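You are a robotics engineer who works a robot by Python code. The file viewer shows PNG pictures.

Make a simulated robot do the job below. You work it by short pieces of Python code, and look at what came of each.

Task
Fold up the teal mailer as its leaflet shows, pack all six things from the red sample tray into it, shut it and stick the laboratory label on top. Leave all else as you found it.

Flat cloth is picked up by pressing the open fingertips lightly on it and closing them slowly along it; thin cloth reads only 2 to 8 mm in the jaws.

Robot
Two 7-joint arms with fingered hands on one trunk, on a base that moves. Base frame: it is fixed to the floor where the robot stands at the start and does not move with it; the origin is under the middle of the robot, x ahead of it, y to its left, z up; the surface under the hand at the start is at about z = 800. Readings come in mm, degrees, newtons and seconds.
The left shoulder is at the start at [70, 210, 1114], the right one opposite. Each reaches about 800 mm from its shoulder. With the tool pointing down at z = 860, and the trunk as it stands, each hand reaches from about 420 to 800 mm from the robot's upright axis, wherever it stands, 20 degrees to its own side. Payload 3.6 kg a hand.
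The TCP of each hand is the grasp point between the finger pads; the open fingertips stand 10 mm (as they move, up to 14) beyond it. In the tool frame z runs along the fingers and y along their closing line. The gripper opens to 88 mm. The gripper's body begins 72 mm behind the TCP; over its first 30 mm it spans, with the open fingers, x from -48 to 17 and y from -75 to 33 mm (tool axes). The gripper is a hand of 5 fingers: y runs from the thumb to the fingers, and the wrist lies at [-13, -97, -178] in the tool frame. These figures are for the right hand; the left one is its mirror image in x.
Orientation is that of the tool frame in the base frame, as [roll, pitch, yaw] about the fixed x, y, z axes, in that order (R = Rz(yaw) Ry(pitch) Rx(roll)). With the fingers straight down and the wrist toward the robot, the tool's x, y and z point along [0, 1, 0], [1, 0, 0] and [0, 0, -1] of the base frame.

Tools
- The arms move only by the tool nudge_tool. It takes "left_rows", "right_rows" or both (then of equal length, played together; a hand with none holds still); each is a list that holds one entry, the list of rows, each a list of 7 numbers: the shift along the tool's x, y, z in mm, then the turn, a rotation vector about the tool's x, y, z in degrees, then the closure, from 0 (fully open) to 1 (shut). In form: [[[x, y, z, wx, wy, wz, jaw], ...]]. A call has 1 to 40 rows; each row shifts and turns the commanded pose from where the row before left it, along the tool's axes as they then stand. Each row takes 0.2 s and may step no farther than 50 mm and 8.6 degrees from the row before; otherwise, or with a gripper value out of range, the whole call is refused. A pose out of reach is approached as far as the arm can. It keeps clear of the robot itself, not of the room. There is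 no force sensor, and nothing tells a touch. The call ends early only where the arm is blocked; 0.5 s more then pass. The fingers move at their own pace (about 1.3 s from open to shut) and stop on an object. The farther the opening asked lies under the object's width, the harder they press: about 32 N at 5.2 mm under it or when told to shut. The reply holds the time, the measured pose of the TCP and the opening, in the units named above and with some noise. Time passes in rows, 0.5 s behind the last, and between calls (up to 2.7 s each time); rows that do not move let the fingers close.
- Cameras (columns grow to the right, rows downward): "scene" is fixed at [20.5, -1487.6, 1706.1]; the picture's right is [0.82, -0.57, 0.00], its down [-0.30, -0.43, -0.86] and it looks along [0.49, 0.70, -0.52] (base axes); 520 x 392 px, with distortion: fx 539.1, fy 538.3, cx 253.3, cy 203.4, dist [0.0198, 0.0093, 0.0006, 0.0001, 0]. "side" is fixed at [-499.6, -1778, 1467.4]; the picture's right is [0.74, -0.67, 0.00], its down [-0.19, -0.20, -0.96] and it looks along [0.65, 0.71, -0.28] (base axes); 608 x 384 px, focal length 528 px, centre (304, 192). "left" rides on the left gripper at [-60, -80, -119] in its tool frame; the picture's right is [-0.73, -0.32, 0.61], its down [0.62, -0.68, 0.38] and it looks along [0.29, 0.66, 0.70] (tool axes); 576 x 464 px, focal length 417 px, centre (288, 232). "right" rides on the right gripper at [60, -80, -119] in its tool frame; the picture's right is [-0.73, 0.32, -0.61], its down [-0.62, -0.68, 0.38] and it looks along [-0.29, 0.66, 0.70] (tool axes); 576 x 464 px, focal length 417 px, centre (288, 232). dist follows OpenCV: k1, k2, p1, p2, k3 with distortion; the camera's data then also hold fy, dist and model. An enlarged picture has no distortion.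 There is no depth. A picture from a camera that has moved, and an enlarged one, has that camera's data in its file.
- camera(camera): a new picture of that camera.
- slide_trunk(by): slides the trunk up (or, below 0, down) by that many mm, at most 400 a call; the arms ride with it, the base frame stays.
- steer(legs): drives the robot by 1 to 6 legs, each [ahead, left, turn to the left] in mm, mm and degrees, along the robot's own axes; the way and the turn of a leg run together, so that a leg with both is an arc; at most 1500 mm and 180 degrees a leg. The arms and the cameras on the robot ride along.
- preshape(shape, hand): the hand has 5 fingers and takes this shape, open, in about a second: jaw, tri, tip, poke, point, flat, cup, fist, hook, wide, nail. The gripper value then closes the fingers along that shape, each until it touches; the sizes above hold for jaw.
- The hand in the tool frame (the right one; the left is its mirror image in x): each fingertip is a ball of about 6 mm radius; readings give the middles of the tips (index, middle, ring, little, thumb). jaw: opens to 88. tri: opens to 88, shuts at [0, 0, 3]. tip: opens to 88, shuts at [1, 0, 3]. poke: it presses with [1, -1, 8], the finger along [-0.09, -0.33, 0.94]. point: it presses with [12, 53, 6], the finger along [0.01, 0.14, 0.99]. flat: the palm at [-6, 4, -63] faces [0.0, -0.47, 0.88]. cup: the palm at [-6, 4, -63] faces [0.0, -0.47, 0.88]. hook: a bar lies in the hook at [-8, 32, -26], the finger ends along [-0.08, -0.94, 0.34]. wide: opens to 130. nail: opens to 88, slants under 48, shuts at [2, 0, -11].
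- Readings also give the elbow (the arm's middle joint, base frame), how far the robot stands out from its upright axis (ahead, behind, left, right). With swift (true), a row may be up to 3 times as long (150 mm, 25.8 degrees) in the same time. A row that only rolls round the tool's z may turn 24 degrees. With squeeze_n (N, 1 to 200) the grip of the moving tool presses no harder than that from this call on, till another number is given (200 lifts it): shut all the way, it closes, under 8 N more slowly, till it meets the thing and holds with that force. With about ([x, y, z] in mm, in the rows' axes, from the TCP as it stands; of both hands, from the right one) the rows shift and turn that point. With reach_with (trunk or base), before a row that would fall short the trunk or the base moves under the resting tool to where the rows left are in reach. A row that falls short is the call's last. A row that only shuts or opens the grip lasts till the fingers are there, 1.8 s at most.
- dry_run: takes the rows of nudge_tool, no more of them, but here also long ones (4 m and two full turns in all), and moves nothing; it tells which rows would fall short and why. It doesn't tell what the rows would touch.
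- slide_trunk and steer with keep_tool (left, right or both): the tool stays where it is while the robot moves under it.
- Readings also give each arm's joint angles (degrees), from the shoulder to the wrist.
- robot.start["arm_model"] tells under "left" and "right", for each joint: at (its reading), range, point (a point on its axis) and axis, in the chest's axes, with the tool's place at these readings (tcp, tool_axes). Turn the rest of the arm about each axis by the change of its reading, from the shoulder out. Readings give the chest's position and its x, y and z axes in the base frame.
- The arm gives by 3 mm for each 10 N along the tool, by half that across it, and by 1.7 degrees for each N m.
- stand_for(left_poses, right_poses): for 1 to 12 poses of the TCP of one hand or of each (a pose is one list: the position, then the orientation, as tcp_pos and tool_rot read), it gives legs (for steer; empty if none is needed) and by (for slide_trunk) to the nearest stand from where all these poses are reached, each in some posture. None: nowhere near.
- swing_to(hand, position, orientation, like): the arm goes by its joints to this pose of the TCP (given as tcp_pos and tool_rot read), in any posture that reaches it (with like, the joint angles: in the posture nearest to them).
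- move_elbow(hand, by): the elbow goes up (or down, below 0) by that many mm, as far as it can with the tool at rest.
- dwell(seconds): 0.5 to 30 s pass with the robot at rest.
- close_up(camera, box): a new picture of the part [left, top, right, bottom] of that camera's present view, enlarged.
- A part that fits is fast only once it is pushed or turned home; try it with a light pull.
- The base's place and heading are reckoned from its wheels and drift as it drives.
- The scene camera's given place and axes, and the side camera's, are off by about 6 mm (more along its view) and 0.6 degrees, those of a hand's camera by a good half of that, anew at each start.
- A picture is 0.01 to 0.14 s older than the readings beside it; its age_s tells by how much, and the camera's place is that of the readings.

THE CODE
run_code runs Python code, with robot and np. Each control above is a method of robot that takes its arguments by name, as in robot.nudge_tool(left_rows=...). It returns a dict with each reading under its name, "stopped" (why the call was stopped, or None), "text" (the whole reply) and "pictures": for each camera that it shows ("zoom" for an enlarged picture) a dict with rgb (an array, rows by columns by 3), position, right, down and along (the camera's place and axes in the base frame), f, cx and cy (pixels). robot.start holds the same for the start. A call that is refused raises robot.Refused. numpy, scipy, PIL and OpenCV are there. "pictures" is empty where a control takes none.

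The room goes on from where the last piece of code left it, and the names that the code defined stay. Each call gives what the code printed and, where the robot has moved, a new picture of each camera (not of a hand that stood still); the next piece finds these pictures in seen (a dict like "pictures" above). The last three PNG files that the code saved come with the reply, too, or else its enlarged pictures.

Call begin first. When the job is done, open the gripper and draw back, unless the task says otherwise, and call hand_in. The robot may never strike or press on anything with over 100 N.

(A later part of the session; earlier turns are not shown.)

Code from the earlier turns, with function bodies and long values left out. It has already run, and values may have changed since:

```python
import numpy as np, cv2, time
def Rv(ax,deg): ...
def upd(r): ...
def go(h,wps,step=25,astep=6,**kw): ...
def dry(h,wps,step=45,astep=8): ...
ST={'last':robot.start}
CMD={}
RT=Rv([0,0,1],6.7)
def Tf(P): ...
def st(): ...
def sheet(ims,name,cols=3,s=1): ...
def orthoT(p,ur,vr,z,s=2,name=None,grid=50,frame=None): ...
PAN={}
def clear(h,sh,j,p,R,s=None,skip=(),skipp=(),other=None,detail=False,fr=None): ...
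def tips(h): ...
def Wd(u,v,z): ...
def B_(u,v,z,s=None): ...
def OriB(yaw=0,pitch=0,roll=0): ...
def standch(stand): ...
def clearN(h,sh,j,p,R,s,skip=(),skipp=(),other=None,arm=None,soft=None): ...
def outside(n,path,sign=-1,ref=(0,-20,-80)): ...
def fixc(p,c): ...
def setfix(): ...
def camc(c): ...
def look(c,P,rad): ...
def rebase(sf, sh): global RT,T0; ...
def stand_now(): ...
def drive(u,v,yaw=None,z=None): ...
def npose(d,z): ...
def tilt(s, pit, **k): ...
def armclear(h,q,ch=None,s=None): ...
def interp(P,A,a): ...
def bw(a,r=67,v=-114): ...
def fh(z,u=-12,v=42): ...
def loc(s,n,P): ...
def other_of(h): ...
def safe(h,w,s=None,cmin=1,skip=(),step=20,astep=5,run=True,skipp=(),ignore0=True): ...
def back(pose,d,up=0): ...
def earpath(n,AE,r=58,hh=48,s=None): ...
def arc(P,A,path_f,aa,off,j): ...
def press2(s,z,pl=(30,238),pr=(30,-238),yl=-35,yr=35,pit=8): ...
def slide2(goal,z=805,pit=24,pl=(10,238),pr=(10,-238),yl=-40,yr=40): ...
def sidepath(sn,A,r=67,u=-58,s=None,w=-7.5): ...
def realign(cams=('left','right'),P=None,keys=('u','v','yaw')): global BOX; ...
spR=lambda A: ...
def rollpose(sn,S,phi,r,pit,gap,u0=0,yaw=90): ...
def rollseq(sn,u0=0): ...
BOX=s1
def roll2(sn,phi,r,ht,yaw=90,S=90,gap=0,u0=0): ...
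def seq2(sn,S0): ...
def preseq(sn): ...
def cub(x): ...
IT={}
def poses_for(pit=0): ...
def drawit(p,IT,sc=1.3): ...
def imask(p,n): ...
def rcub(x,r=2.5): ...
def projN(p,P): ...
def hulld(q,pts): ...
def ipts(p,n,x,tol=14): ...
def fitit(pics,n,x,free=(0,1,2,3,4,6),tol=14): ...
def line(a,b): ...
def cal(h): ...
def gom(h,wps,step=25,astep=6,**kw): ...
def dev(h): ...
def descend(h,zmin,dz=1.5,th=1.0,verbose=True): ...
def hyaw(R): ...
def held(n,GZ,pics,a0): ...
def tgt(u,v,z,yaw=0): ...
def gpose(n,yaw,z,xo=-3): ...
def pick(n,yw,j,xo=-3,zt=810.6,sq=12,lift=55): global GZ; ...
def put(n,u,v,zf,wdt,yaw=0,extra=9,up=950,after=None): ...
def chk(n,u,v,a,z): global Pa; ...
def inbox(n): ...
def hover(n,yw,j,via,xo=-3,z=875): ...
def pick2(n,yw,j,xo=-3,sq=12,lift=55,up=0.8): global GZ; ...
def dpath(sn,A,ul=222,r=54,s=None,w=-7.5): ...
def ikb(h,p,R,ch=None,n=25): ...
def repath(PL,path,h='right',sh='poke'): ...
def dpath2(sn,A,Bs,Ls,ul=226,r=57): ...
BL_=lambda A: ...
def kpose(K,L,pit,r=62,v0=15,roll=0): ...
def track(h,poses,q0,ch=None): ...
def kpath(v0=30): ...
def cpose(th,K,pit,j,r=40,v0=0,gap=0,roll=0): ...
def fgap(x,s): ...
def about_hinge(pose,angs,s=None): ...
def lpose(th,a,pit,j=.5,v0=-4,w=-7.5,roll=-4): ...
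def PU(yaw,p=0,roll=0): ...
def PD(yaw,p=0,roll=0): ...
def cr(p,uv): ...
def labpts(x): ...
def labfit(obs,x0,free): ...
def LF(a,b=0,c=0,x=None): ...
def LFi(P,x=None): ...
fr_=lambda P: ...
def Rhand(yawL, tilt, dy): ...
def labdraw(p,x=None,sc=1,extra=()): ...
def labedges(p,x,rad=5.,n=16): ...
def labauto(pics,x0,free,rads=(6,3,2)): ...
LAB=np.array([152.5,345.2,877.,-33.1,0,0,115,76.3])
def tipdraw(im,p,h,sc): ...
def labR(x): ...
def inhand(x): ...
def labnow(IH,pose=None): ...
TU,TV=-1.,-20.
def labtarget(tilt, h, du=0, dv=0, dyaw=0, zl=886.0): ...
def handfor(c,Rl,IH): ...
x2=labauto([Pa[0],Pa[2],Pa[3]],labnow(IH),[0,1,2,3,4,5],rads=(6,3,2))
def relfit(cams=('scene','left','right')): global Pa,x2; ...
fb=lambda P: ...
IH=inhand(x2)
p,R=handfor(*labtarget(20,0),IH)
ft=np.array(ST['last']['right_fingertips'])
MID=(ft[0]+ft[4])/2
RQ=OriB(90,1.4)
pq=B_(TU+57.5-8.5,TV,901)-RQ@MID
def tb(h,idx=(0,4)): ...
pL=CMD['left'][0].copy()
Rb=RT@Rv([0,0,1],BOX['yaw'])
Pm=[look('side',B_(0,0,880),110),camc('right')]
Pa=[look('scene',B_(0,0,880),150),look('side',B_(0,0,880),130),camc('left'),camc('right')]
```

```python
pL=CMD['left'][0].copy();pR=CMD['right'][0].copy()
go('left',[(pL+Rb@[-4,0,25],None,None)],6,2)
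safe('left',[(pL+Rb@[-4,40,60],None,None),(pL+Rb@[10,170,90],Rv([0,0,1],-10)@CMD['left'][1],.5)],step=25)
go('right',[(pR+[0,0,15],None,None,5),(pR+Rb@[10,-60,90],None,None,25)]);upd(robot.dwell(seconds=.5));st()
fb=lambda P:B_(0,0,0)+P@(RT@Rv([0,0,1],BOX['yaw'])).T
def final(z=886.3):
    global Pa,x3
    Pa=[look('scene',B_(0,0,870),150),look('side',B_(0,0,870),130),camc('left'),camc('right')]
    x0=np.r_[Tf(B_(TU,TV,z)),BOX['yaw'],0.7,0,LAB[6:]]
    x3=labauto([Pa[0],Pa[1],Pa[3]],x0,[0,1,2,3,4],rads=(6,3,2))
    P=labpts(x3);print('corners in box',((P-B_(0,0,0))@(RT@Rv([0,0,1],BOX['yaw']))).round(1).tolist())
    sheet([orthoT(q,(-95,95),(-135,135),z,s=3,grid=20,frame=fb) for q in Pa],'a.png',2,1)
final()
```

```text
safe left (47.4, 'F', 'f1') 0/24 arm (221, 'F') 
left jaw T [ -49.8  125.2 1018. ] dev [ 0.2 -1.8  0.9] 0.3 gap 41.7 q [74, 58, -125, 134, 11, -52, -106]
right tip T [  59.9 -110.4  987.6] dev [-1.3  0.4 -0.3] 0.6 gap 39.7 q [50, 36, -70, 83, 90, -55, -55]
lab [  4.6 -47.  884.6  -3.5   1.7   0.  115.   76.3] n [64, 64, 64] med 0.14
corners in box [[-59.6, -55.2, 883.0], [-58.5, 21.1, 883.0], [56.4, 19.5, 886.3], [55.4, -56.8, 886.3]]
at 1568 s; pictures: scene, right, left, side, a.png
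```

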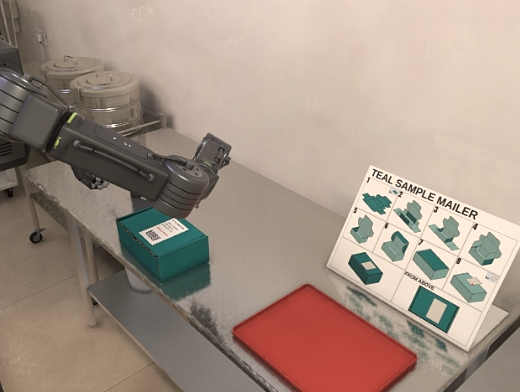

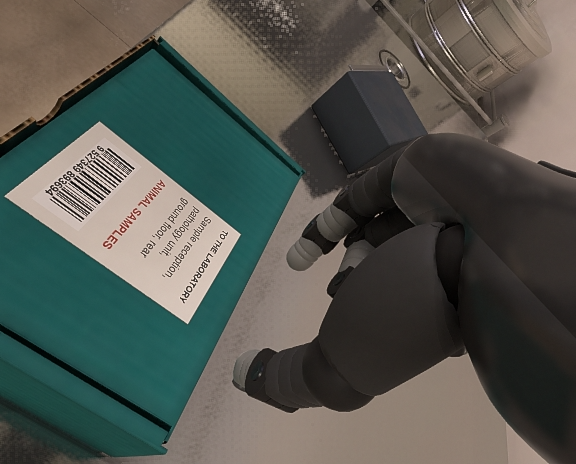

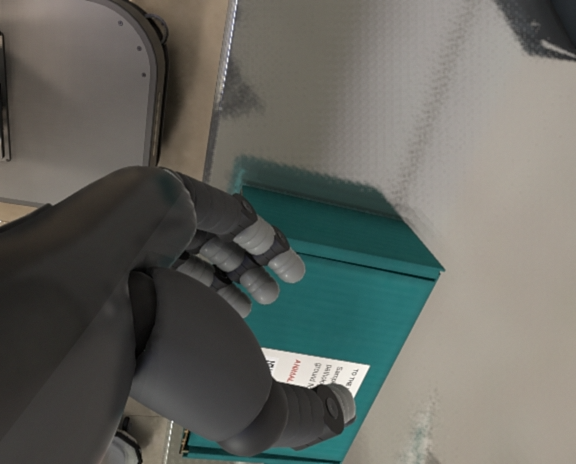

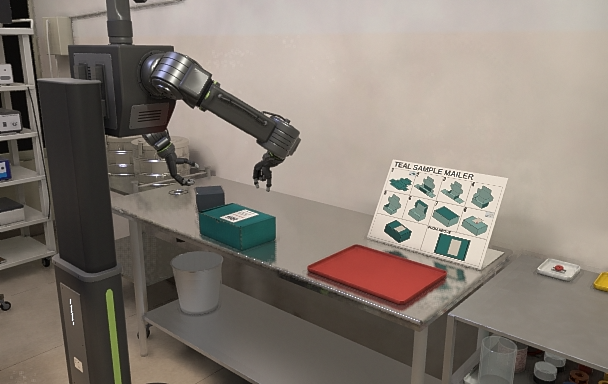

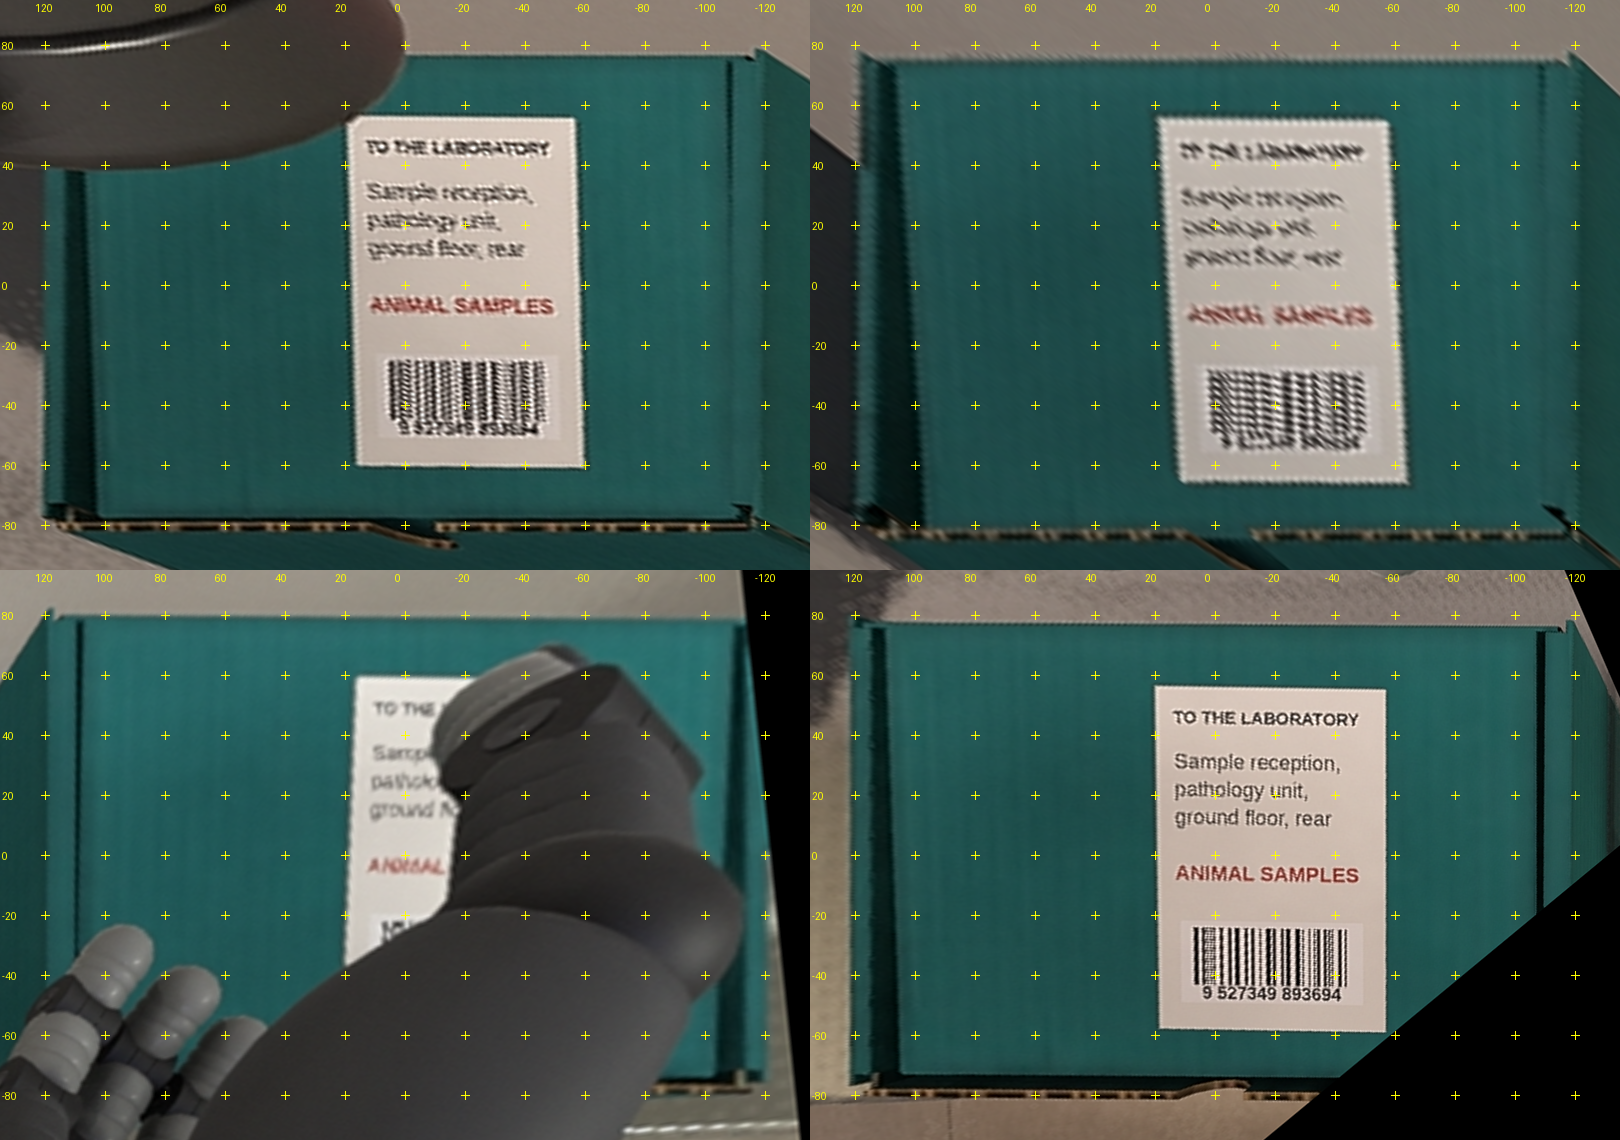

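```python
def press(u,zs,th=4.2,zmin=884.,hold=1.5,v=TV+1):
    pq=B_(u,v,zs+5)-RQ@MID
    gom('right',[(pq+[0,0,8],RQ,None,15),(pq,RQ,None,4)],10,4);cal('right')
    gom('right',[(pq,RQ,None)]);log=[]
    for k in range(14):
        go('right',[(CMD['right'][0]-[0,0,1.5],None,None)]);d=dev('right');z=np.mean([t[2] for t in tb('right')]);log.append((round(float(z),1),round(float(d[2]),1)))
        if d[2]>th or z<zmin: break
    upd(robot.dwell(seconds=hold));print(u,log,'held',dev('right').round(1),tb('right'),ST['last']['right_finger_gap'])
    pic=look('side',B_(0,0,870),120)
    gom('right',[(pq+[0,0,8],RQ,None)],4,4);return pic
a=press(44,893.5,zmin=889)
final()
sheet([a['rgb'],Pa[1]['rgb'],Pa[0]['rgb'],Pa[3]['rgb']],'a.png',2,1.3)
```

```text
44 [(897.4, 1.0), (897.1, 2.2), (894.6, 1.2), (893.8, 1.9), (892.6, 2.2), (892.5, 3.5), (893.2, 4.8)] held [0.6 0.6 4. ] [[45.2, 7.1, 891.7], [45.2, -44.7, 893.1]] 39.8
lab [  3.8 -48.9 885.8  -3.2   1.2   0.  115.   76.3] n [60, 59, 50] med 0.23
corners in box [[-60.1, -57.5, 884.6], [-59.4, 18.8, 884.6], [55.6, 17.8, 887.0], [54.9, -58.5, 887.0]]
at 1577 s; pictures: scene, right, side, a.png
```

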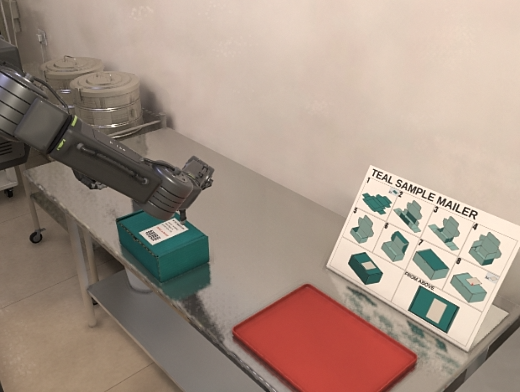

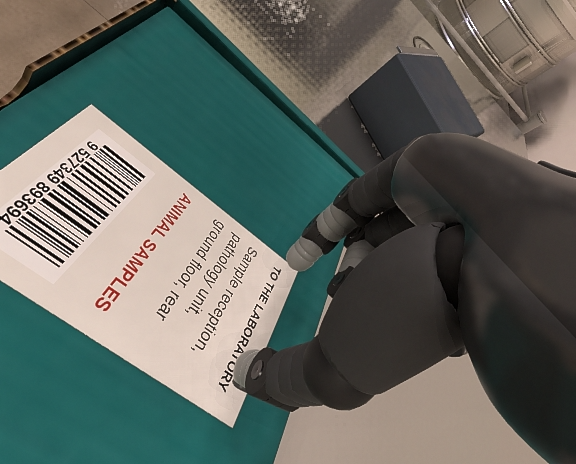

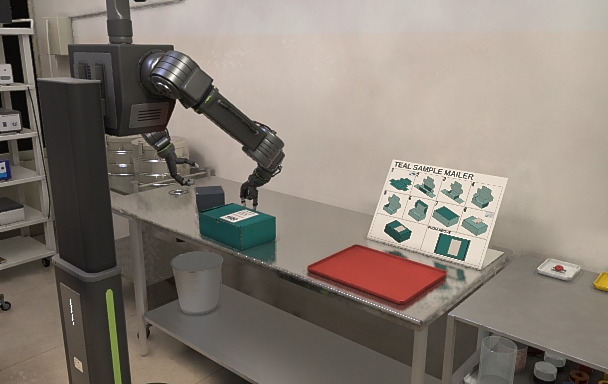

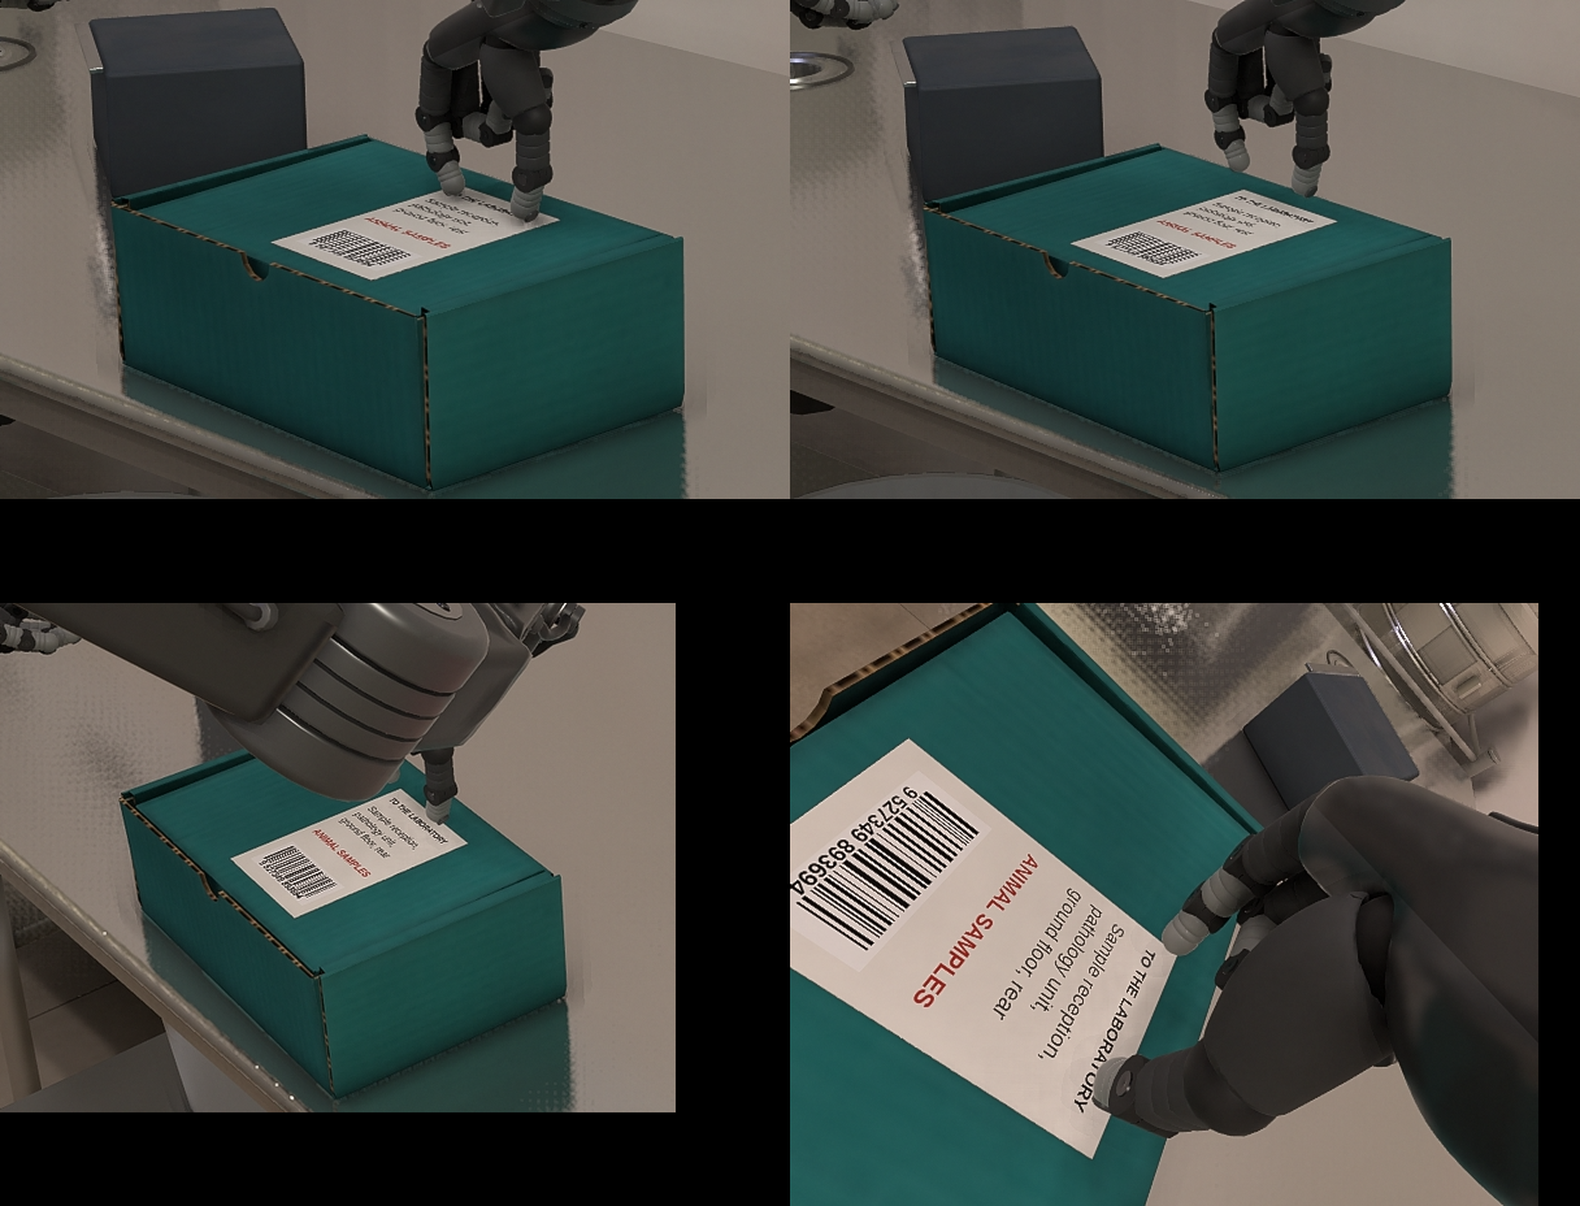

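```python
a=press(20,893,zmin=888.5)
b=press(-2,892.5,zmin=887)
final()
sheet([a['rgb'],b['rgb'],Pa[0]['rgb'],Pa[3]['rgb']],'a.png',2,1.3)
```

```text
20 [(894.5, -1.4), (893.2, -1.2), (892.8, -0.0), (891.7, 0.3), (892.0, 1.5), (892.0, 2.9), (892.9, 5.3)] held [-0.7  0.5  5.4] [[20.0, 7.2, 893.1], [19.8, -45.2, 891.9]] 40.0
-2 [(896.2, 0.9), (895.0, 1.2), (892.8, 0.6), (891.5, 1.0), (891.8, 2.3), (890.4, 1.9), (889.9, 2.9), (890.0, 4.5)] held [0.8 1.8 4.9] [[-0.9, 10.0, 889.9], [-0.4, -41.6, 889.2]] 39.7
lab [  4.5 -48.7 885.   -3.6   1.6   0.  115.   76.3] n [51, 61, 47] med 0.18
corners in box [[-59.6, -56.9, 883.4], [-58.5, 19.4, 883.4], [56.5, 17.7, 886.7], [55.4, -58.6, 886.7]]
at 1597 s; pictures: scene, right, side, a.png
```

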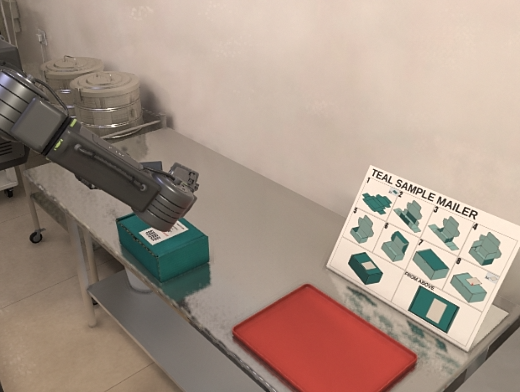

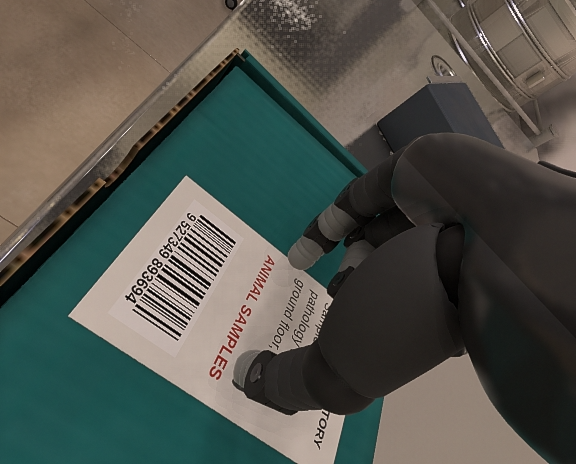

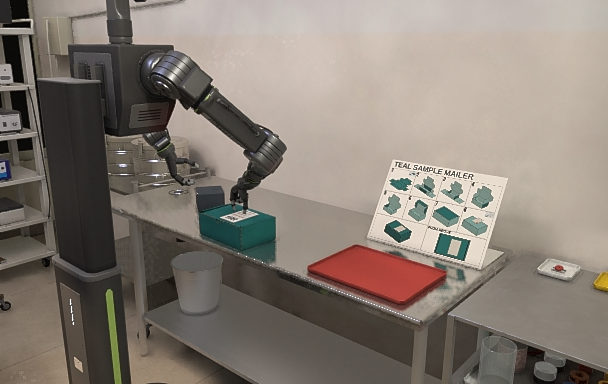

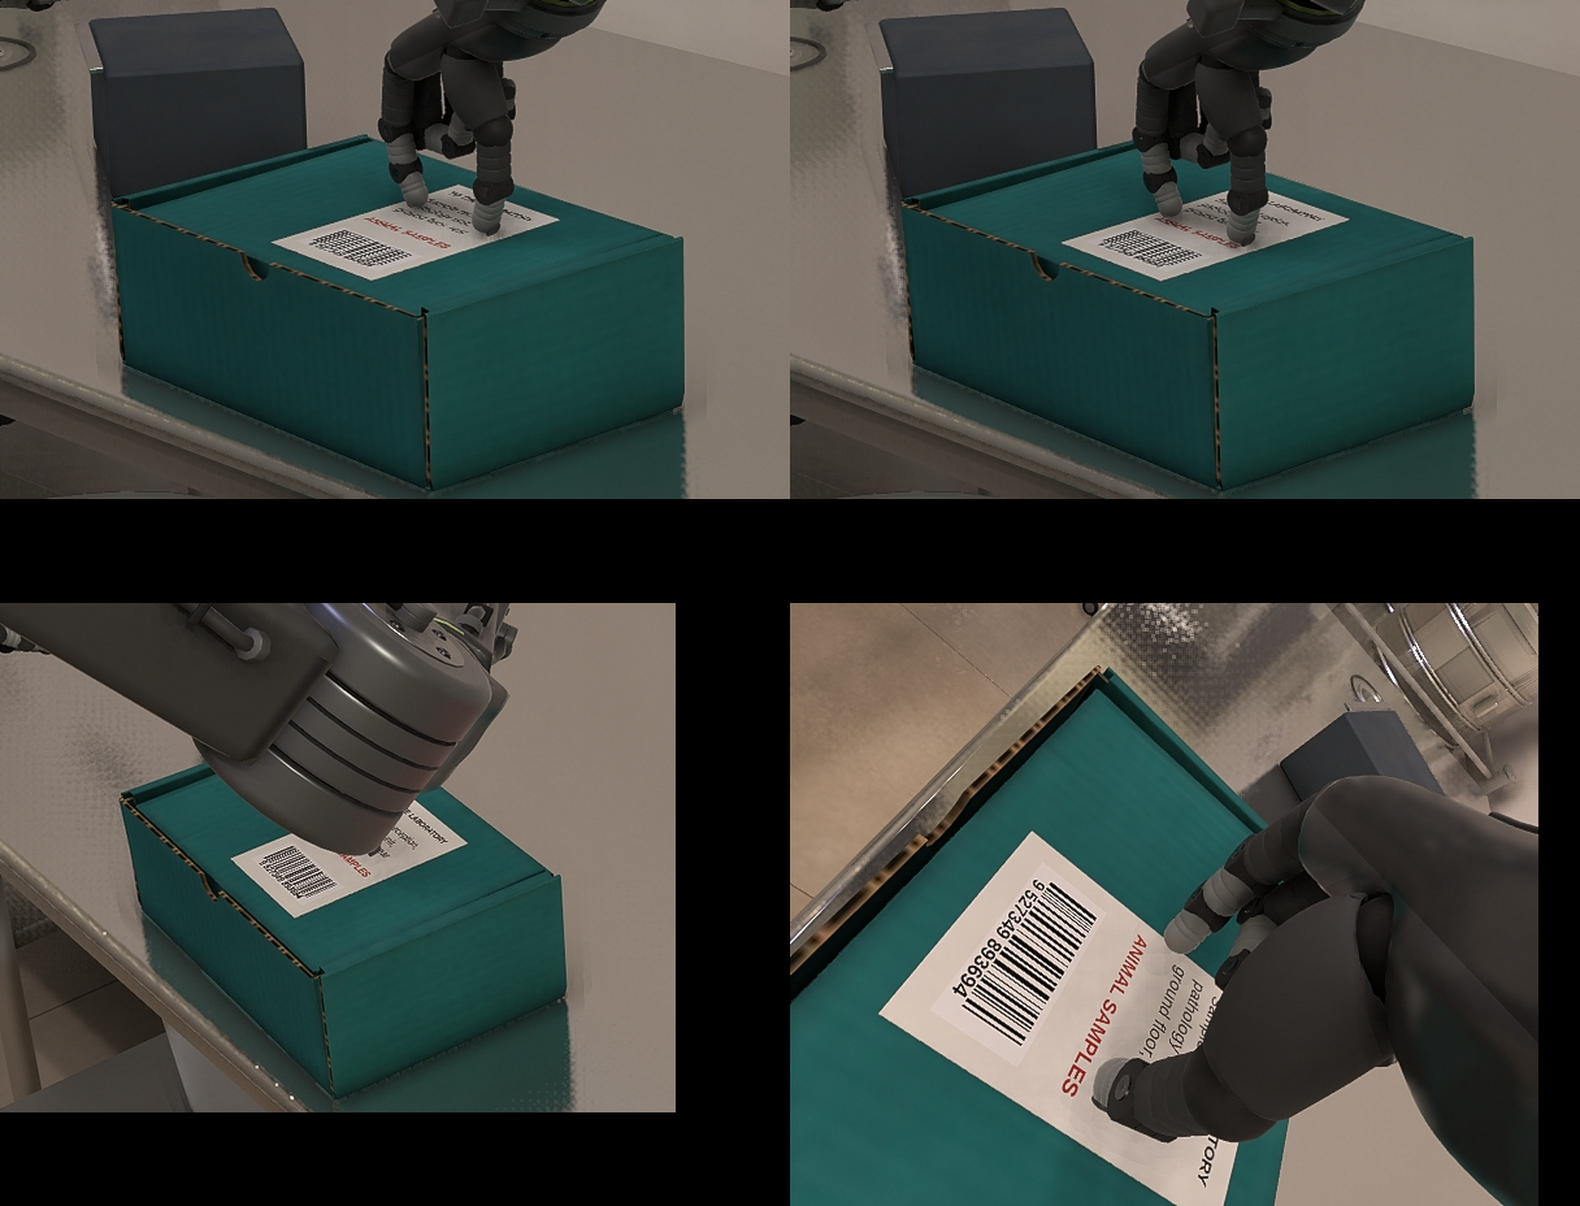

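```python
print(dry('right',[(B_(-48,TV,905)-RQ@MID,RQ),(B_(-48,TV,885)-RQ@MID,RQ)])[:60])
a=press(-26,891,zmin=886,v=TV)
b=press(-48,890,zmin=884.5,v=TV)
final()
sheet([a['rgb'],b['rgb'],Pa[1]['rgb'],Pa[3]['rgb']],'a.png',2,1.3)
```

```text
every row is in reach
right fingertips at the last pose, as 
-26 [(894.3, -0.1), (893.4, 0.5), (892.1, 0.7), (889.6, -0.3), (889.6, 1.2), (889.8, 3.0), (889.0, 3.7), (889.0, 5.2)] held [ 2.5 -1.6  5.2] [[-22.9, 5.7, 888.7], [-22.8, -47.8, 889.2]] 40.4
-48 [(892.7, -0.6), (891.5, -0.2), (891.5, 1.2), (891.1, 2.3), (889.2, 2.5), (888.4, 3.2), (888.1, 4.5)] held [0.8 1.3 4.6] [[-46.7, 8.2, 887.7], [-46.7, -44.4, 889.3]] 38.8
lab [  5.9 -46.1 883.7  -3.5   1.7   0.  115.   76.3] n [38, 60, 19] med 0.06
corners in box [[-58.3, -54.2, 882.0], [-57.2, 22.1, 882.0], [57.7, 20.4, 885.5], [56.7, -55.8, 885.5]]
at 1616 s; pictures: scene, right, side, a.png
```

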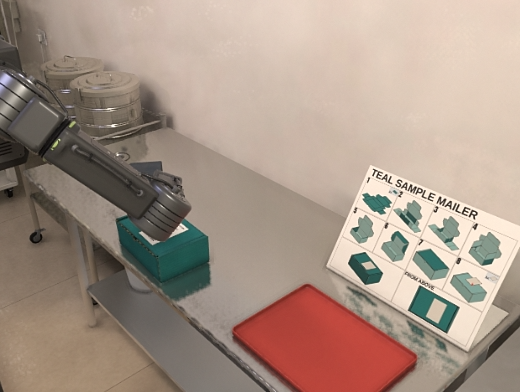

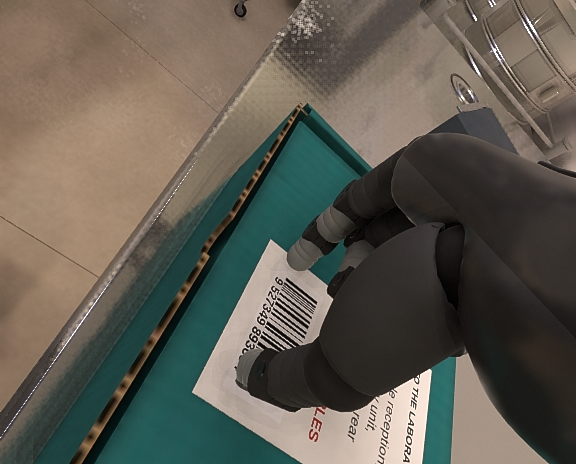

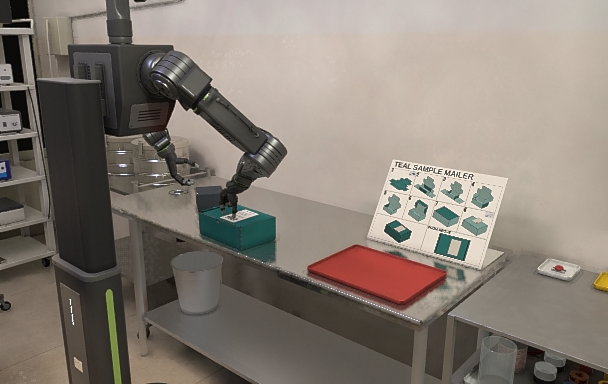

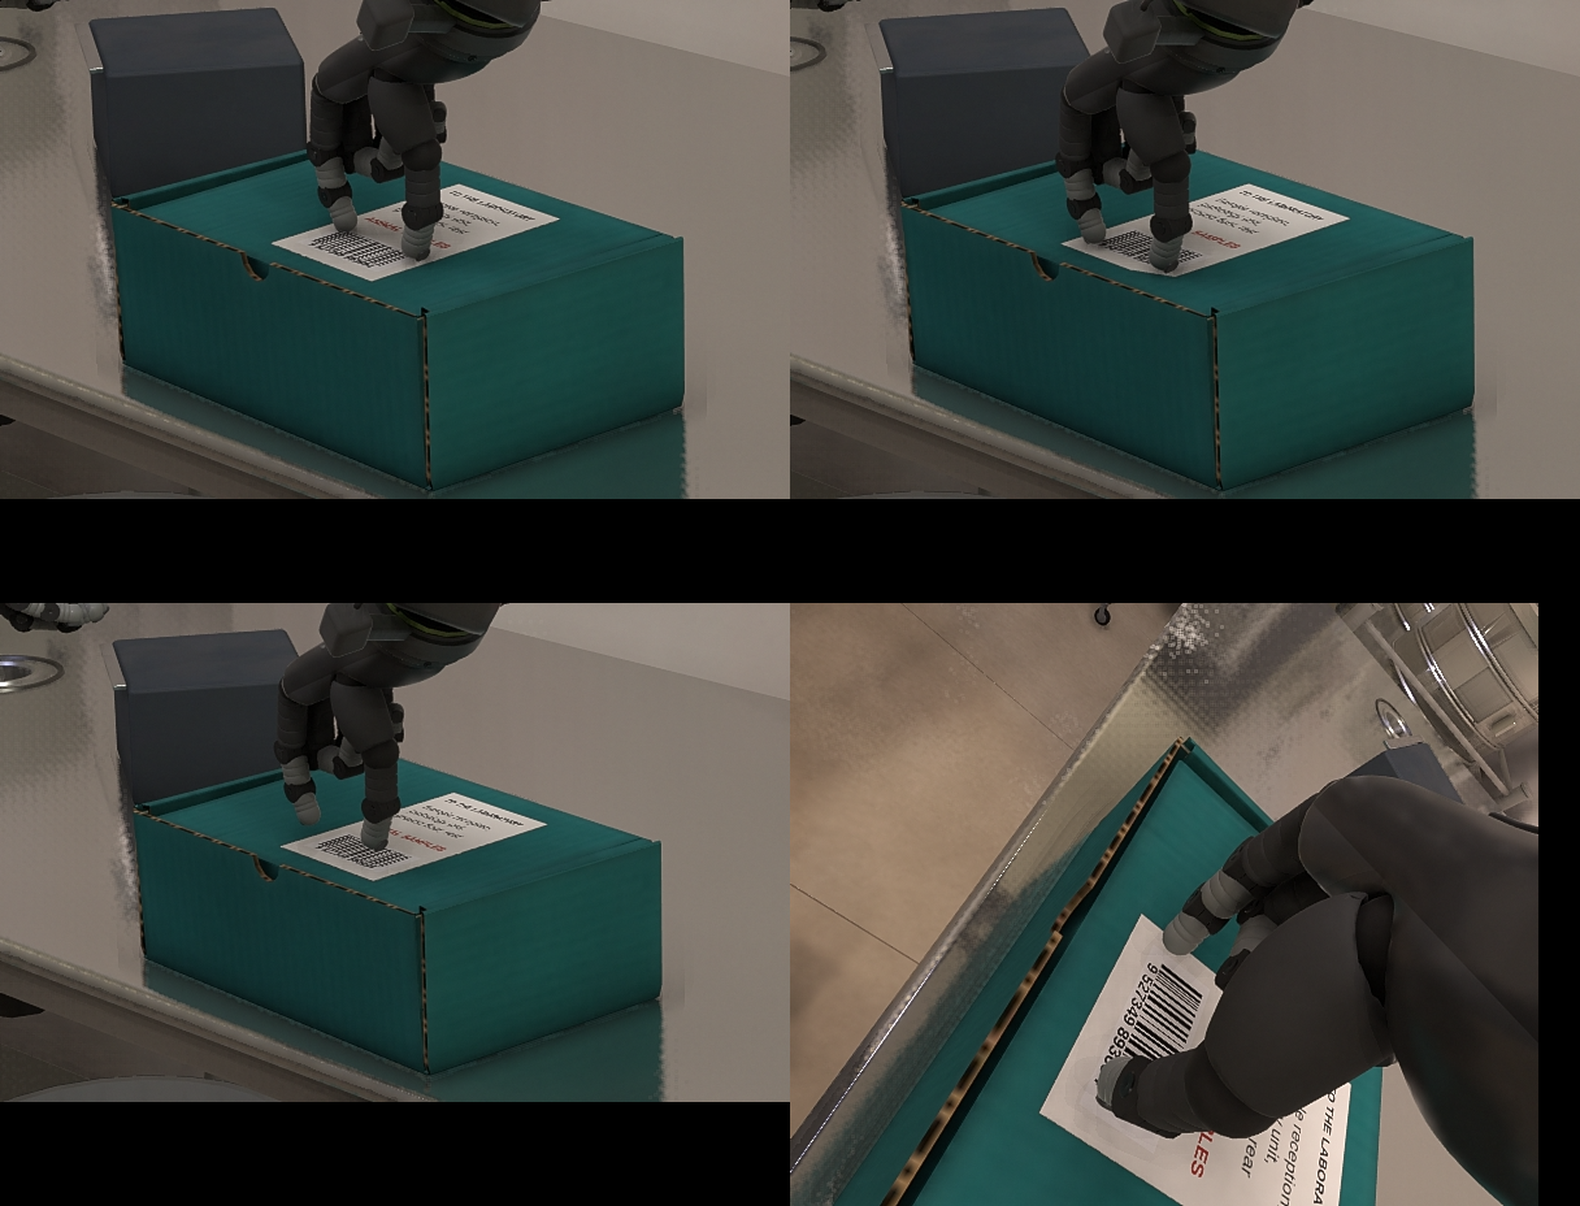

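```python
Rb=RT@Rv([0,0,1],BOX['yaw'])
pq=B_(10,TV+4,897)-RQ@MID
gom('right',[(pq+[0,0,8],RQ,None,15),(pq,RQ,None,4)],10,4);cal('right');gom('right',[(pq,RQ,None)])
C0=B_(0,-20,880)
for k in range(10):
    go('right',[(CMD['right'][0]-[0,0,1.2],None,None)]);d=dev('right');z=np.mean([t[2] for t in tb('right')])
    if (d[2]>2.2 and z<892.5) or z<888.5: break
upd(robot.dwell(seconds=.5));print(dev('right').round(1),tb('right'))
A0=[look('side',C0,120),look('scene',C0,130),camc('right')]
for k in range(4):
    go('right',[(CMD['right'][0]+Rb@[0,-2.5,0],None,None)],1.3,2);print(dev('right').round(1),tb('right'),ST['last']['right_finger_gap'])
A1=[look('side',C0,120),look('scene',C0,130),camc('right')]
go('right',[(CMD['right'][0]+[0,0,15],None,None)],4,2)
df=np.clip(128+2*(A1[0]['rgb'].astype(int)-A0[0]['rgb']),0,255).astype(np.uint8)
sheet([A0[0]['rgb'],A1[0]['rgb'],df,A0[2]['rgb'],A1[2]['rgb'],np.clip(128+2*(A1[1]['rgb'].astype(int)-A0[1]['rgb']),0,255).astype(np.uint8)],'a.png',3,1.05)
```

```text
[ 0.2 -0.7  2.7] [[10.8, 10.2, 891.2], [9.8, -41.7, 892.8]]
[0.3 0.4 2.1] [[10.8, 8.8, 890.6], [10.1, -42.0, 892.1]] 37.7
[0.  0.7 1.4] [[10.5, 6.6, 889.9], [10.4, -45.6, 890.7]] 38.3
[0.8 0.2 2.4] [[11.3, 3.6, 890.9], [12.2, -50.0, 891.3]] 39.7
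[ 0.5 -0.4  1.3] [[11.1, 0.5, 889.8], [10.3, -51.6, 891.2]] 38.8
at 1627 s; pictures: scene, right, side, a.png
```

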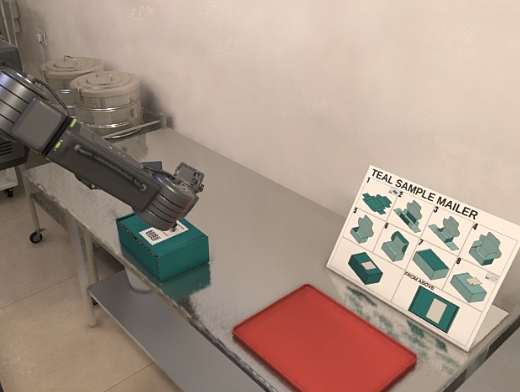

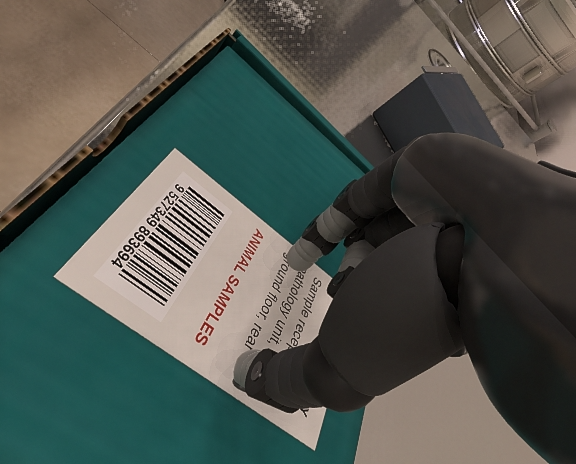

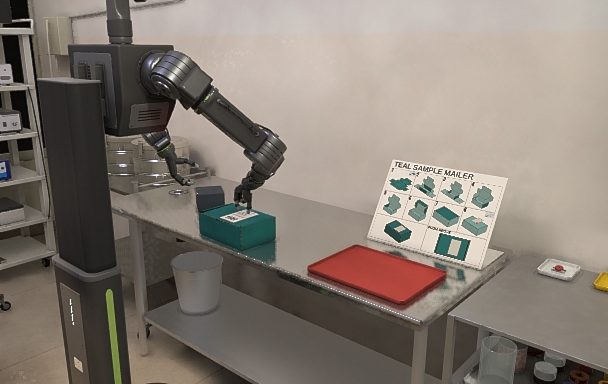

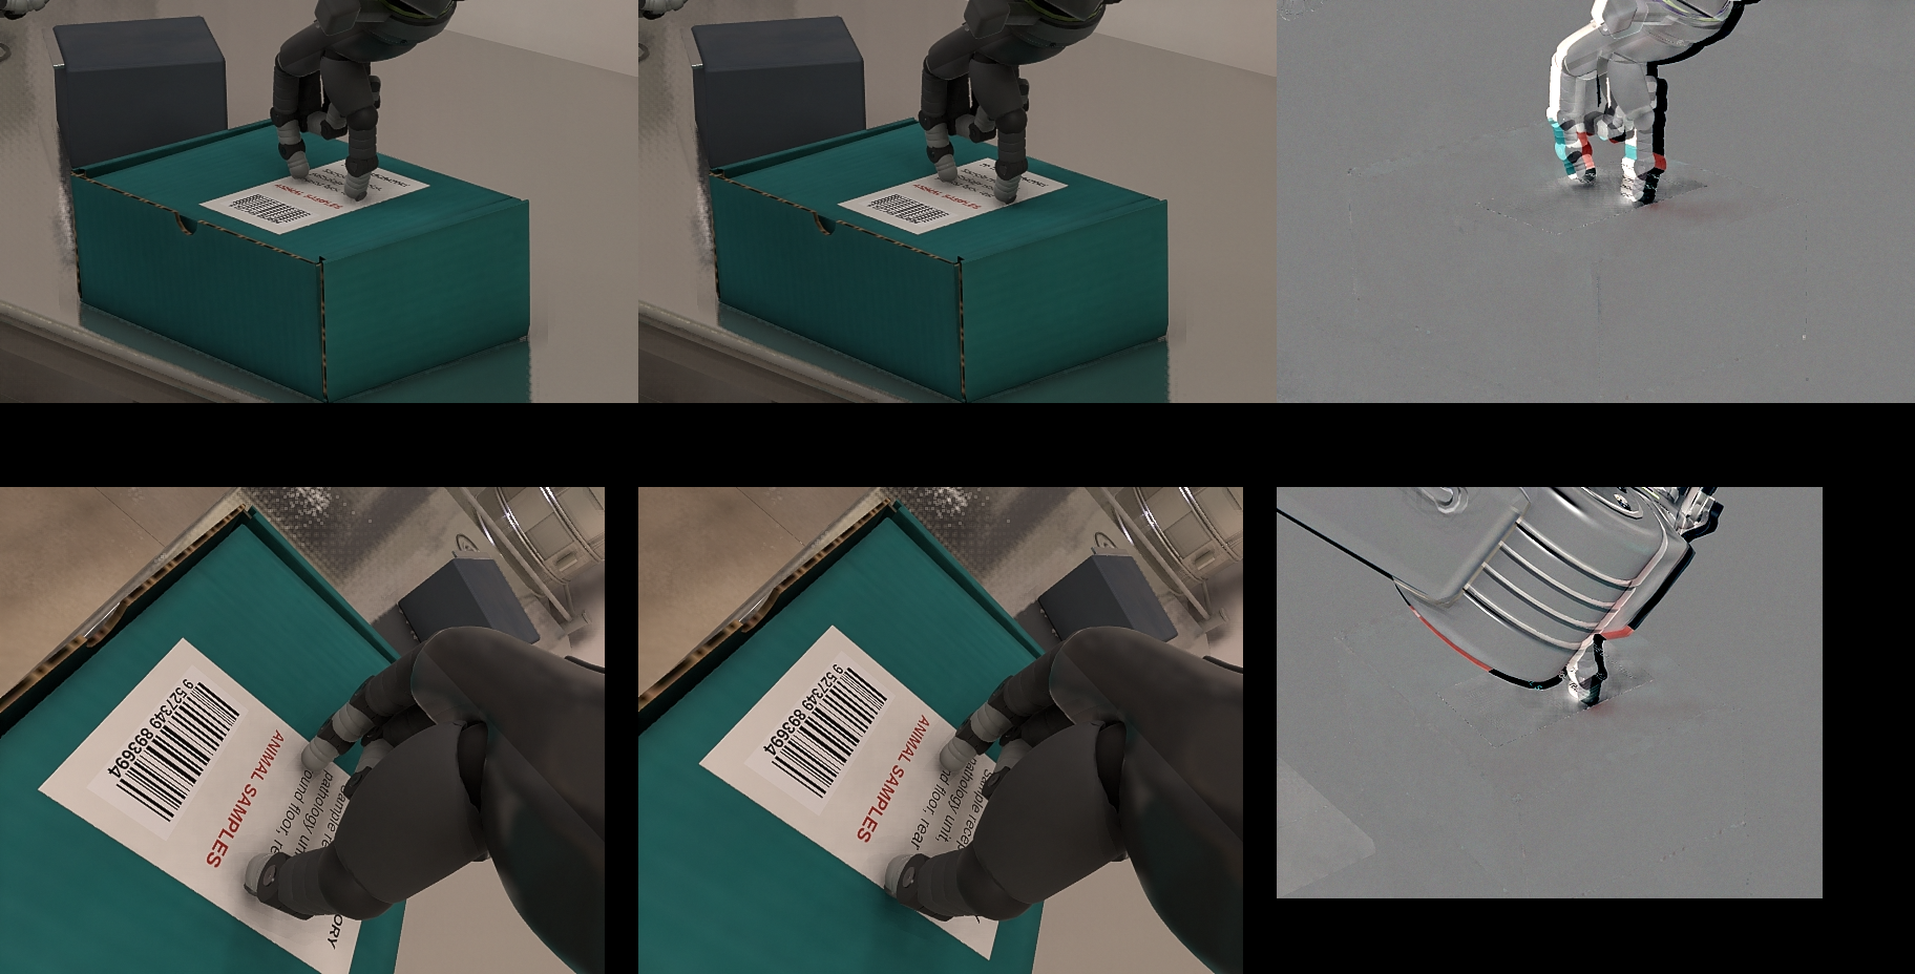

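```python
for k,v in IT.items(): print(k,np.round(v,1))
print({n:(PAN[n]['poly'].min(0),PAN[n]['poly'].max(0)) for n in ('K','DL','L')})
```

```text
orange [-29.4 -29.   86.1 151.   24.5 803.   11. ]
purple [ 27.5 -26.4  -1.1  45.5 107.1 818.5  17. ]
green [ 23.   10.8 -94.5  84.7  30.9 845.5  13. ]
yellow [ 25.5 -68.7 -91.   54.   43.4 835.5  14. ]
white [ 26.7   1.5  -0.   49.3  78.3 835.5  10. ]
blue [ 38.1 -25.6 -88.1 129.3  55.5 803.   16. ]
{'K': (array([ 310. , -100.5]), array([387. , 100.5])), 'DL': (array([162., 107.]), array([304. , 179.5])), 'L': (array([ 160., -107.]), array([310., 107.]))}
at 1627 s; pictures: none, as the robot has not moved
```

```python
go('right',[(CMD['right'][0]+[0,0,8],None,.85)]);upd(robot.dwell(seconds=.8))
ft=np.array(ST['last']['right_fingertips']);MID=(ft[0]+ft[4])/2;print(ft[0],ft[4])
RQ=OriB(90,float(np.clip(np.degrees(np.arctan2(ft[0,2]-ft[4,2],ft[0,1]-ft[4,1])),-3,4)))
for u,zs,zm in ((40,893,888),(12,892,887),(-14,891,886),(-42,890,884.5)):
    a=press(u,zs,th=4.8,zmin=zm,hold=1.5,v=TV+1)
pR=CMD['right'][0].copy()
safe('right',[(pR+[0,0,40],None,None),(B_(55,-85,995),OriB(90,0),0)],step=25)
upd(robot.dwell(seconds=2))
final()
```

```text
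[ 0.5 11.6  3.9] [  0.  -12.8   3.4]
40 [(894.8, -1.7), (892.8, -2.3), (892.7, -0.9), (891.8, -1.1), (893.0, 1.7), (893.5, 2.9), (893.4, 4.3), (893.0, 5.3)] held [0.8 2.7 5.7] [[40.0, -4.8, 892.5], [39.3, -27.2, 892.9]] 11.9
12 [(896.8, 0.9), (894.0, -0.4), (894.2, 1.4), (893.6, 2.3), (890.4, 0.5), (889.9, 1.9), (889.8, 3.3), (891.9, 6.3)] held [0.5 1.1 6.1] [[13.3, -5.2, 892.3], [12.6, -30.5, 892.6]] 15.5
-14 [(896.6, 0.8), (894.5, 0.1), (893.5, 0.6), (891.5, 0.2), (891.0, 1.2), (891.7, 3.1), (890.8, 4.5), (889.8, 5.5)] held [0.  2.9 5.6] [[-13.8, -3.3, 889.8], [-13.9, -29.6, 890.9]] 15.7
-42 [(895.2, 0.3), (892.8, -0.6), (892.7, 0.7), (892.2, 1.7), (891.8, 2.8), (890.2, 2.8), (889.8, 4.3), (889.7, 5.7)] held [1.8 0.5 5.8] [[-41.2, -5.2, 890.5], [-40.4, -31.3, 889.3]] 13.2
safe right (22.0, 'L', 'tip0') 0/21 arm (166, 'IR') 
lab [  4.7 -47.8 884.7  -3.4   1.7   0.  115.   76.3] n [64, 64, 64] med 0.15
corners in box [[-59.4, -56.1, 883.0], [-58.4, 20.2, 883.0], [56.6, 18.7, 886.4], [55.6, -57.6, 886.4]]
at 1674 s; pictures: scene, right, side, a.png
```

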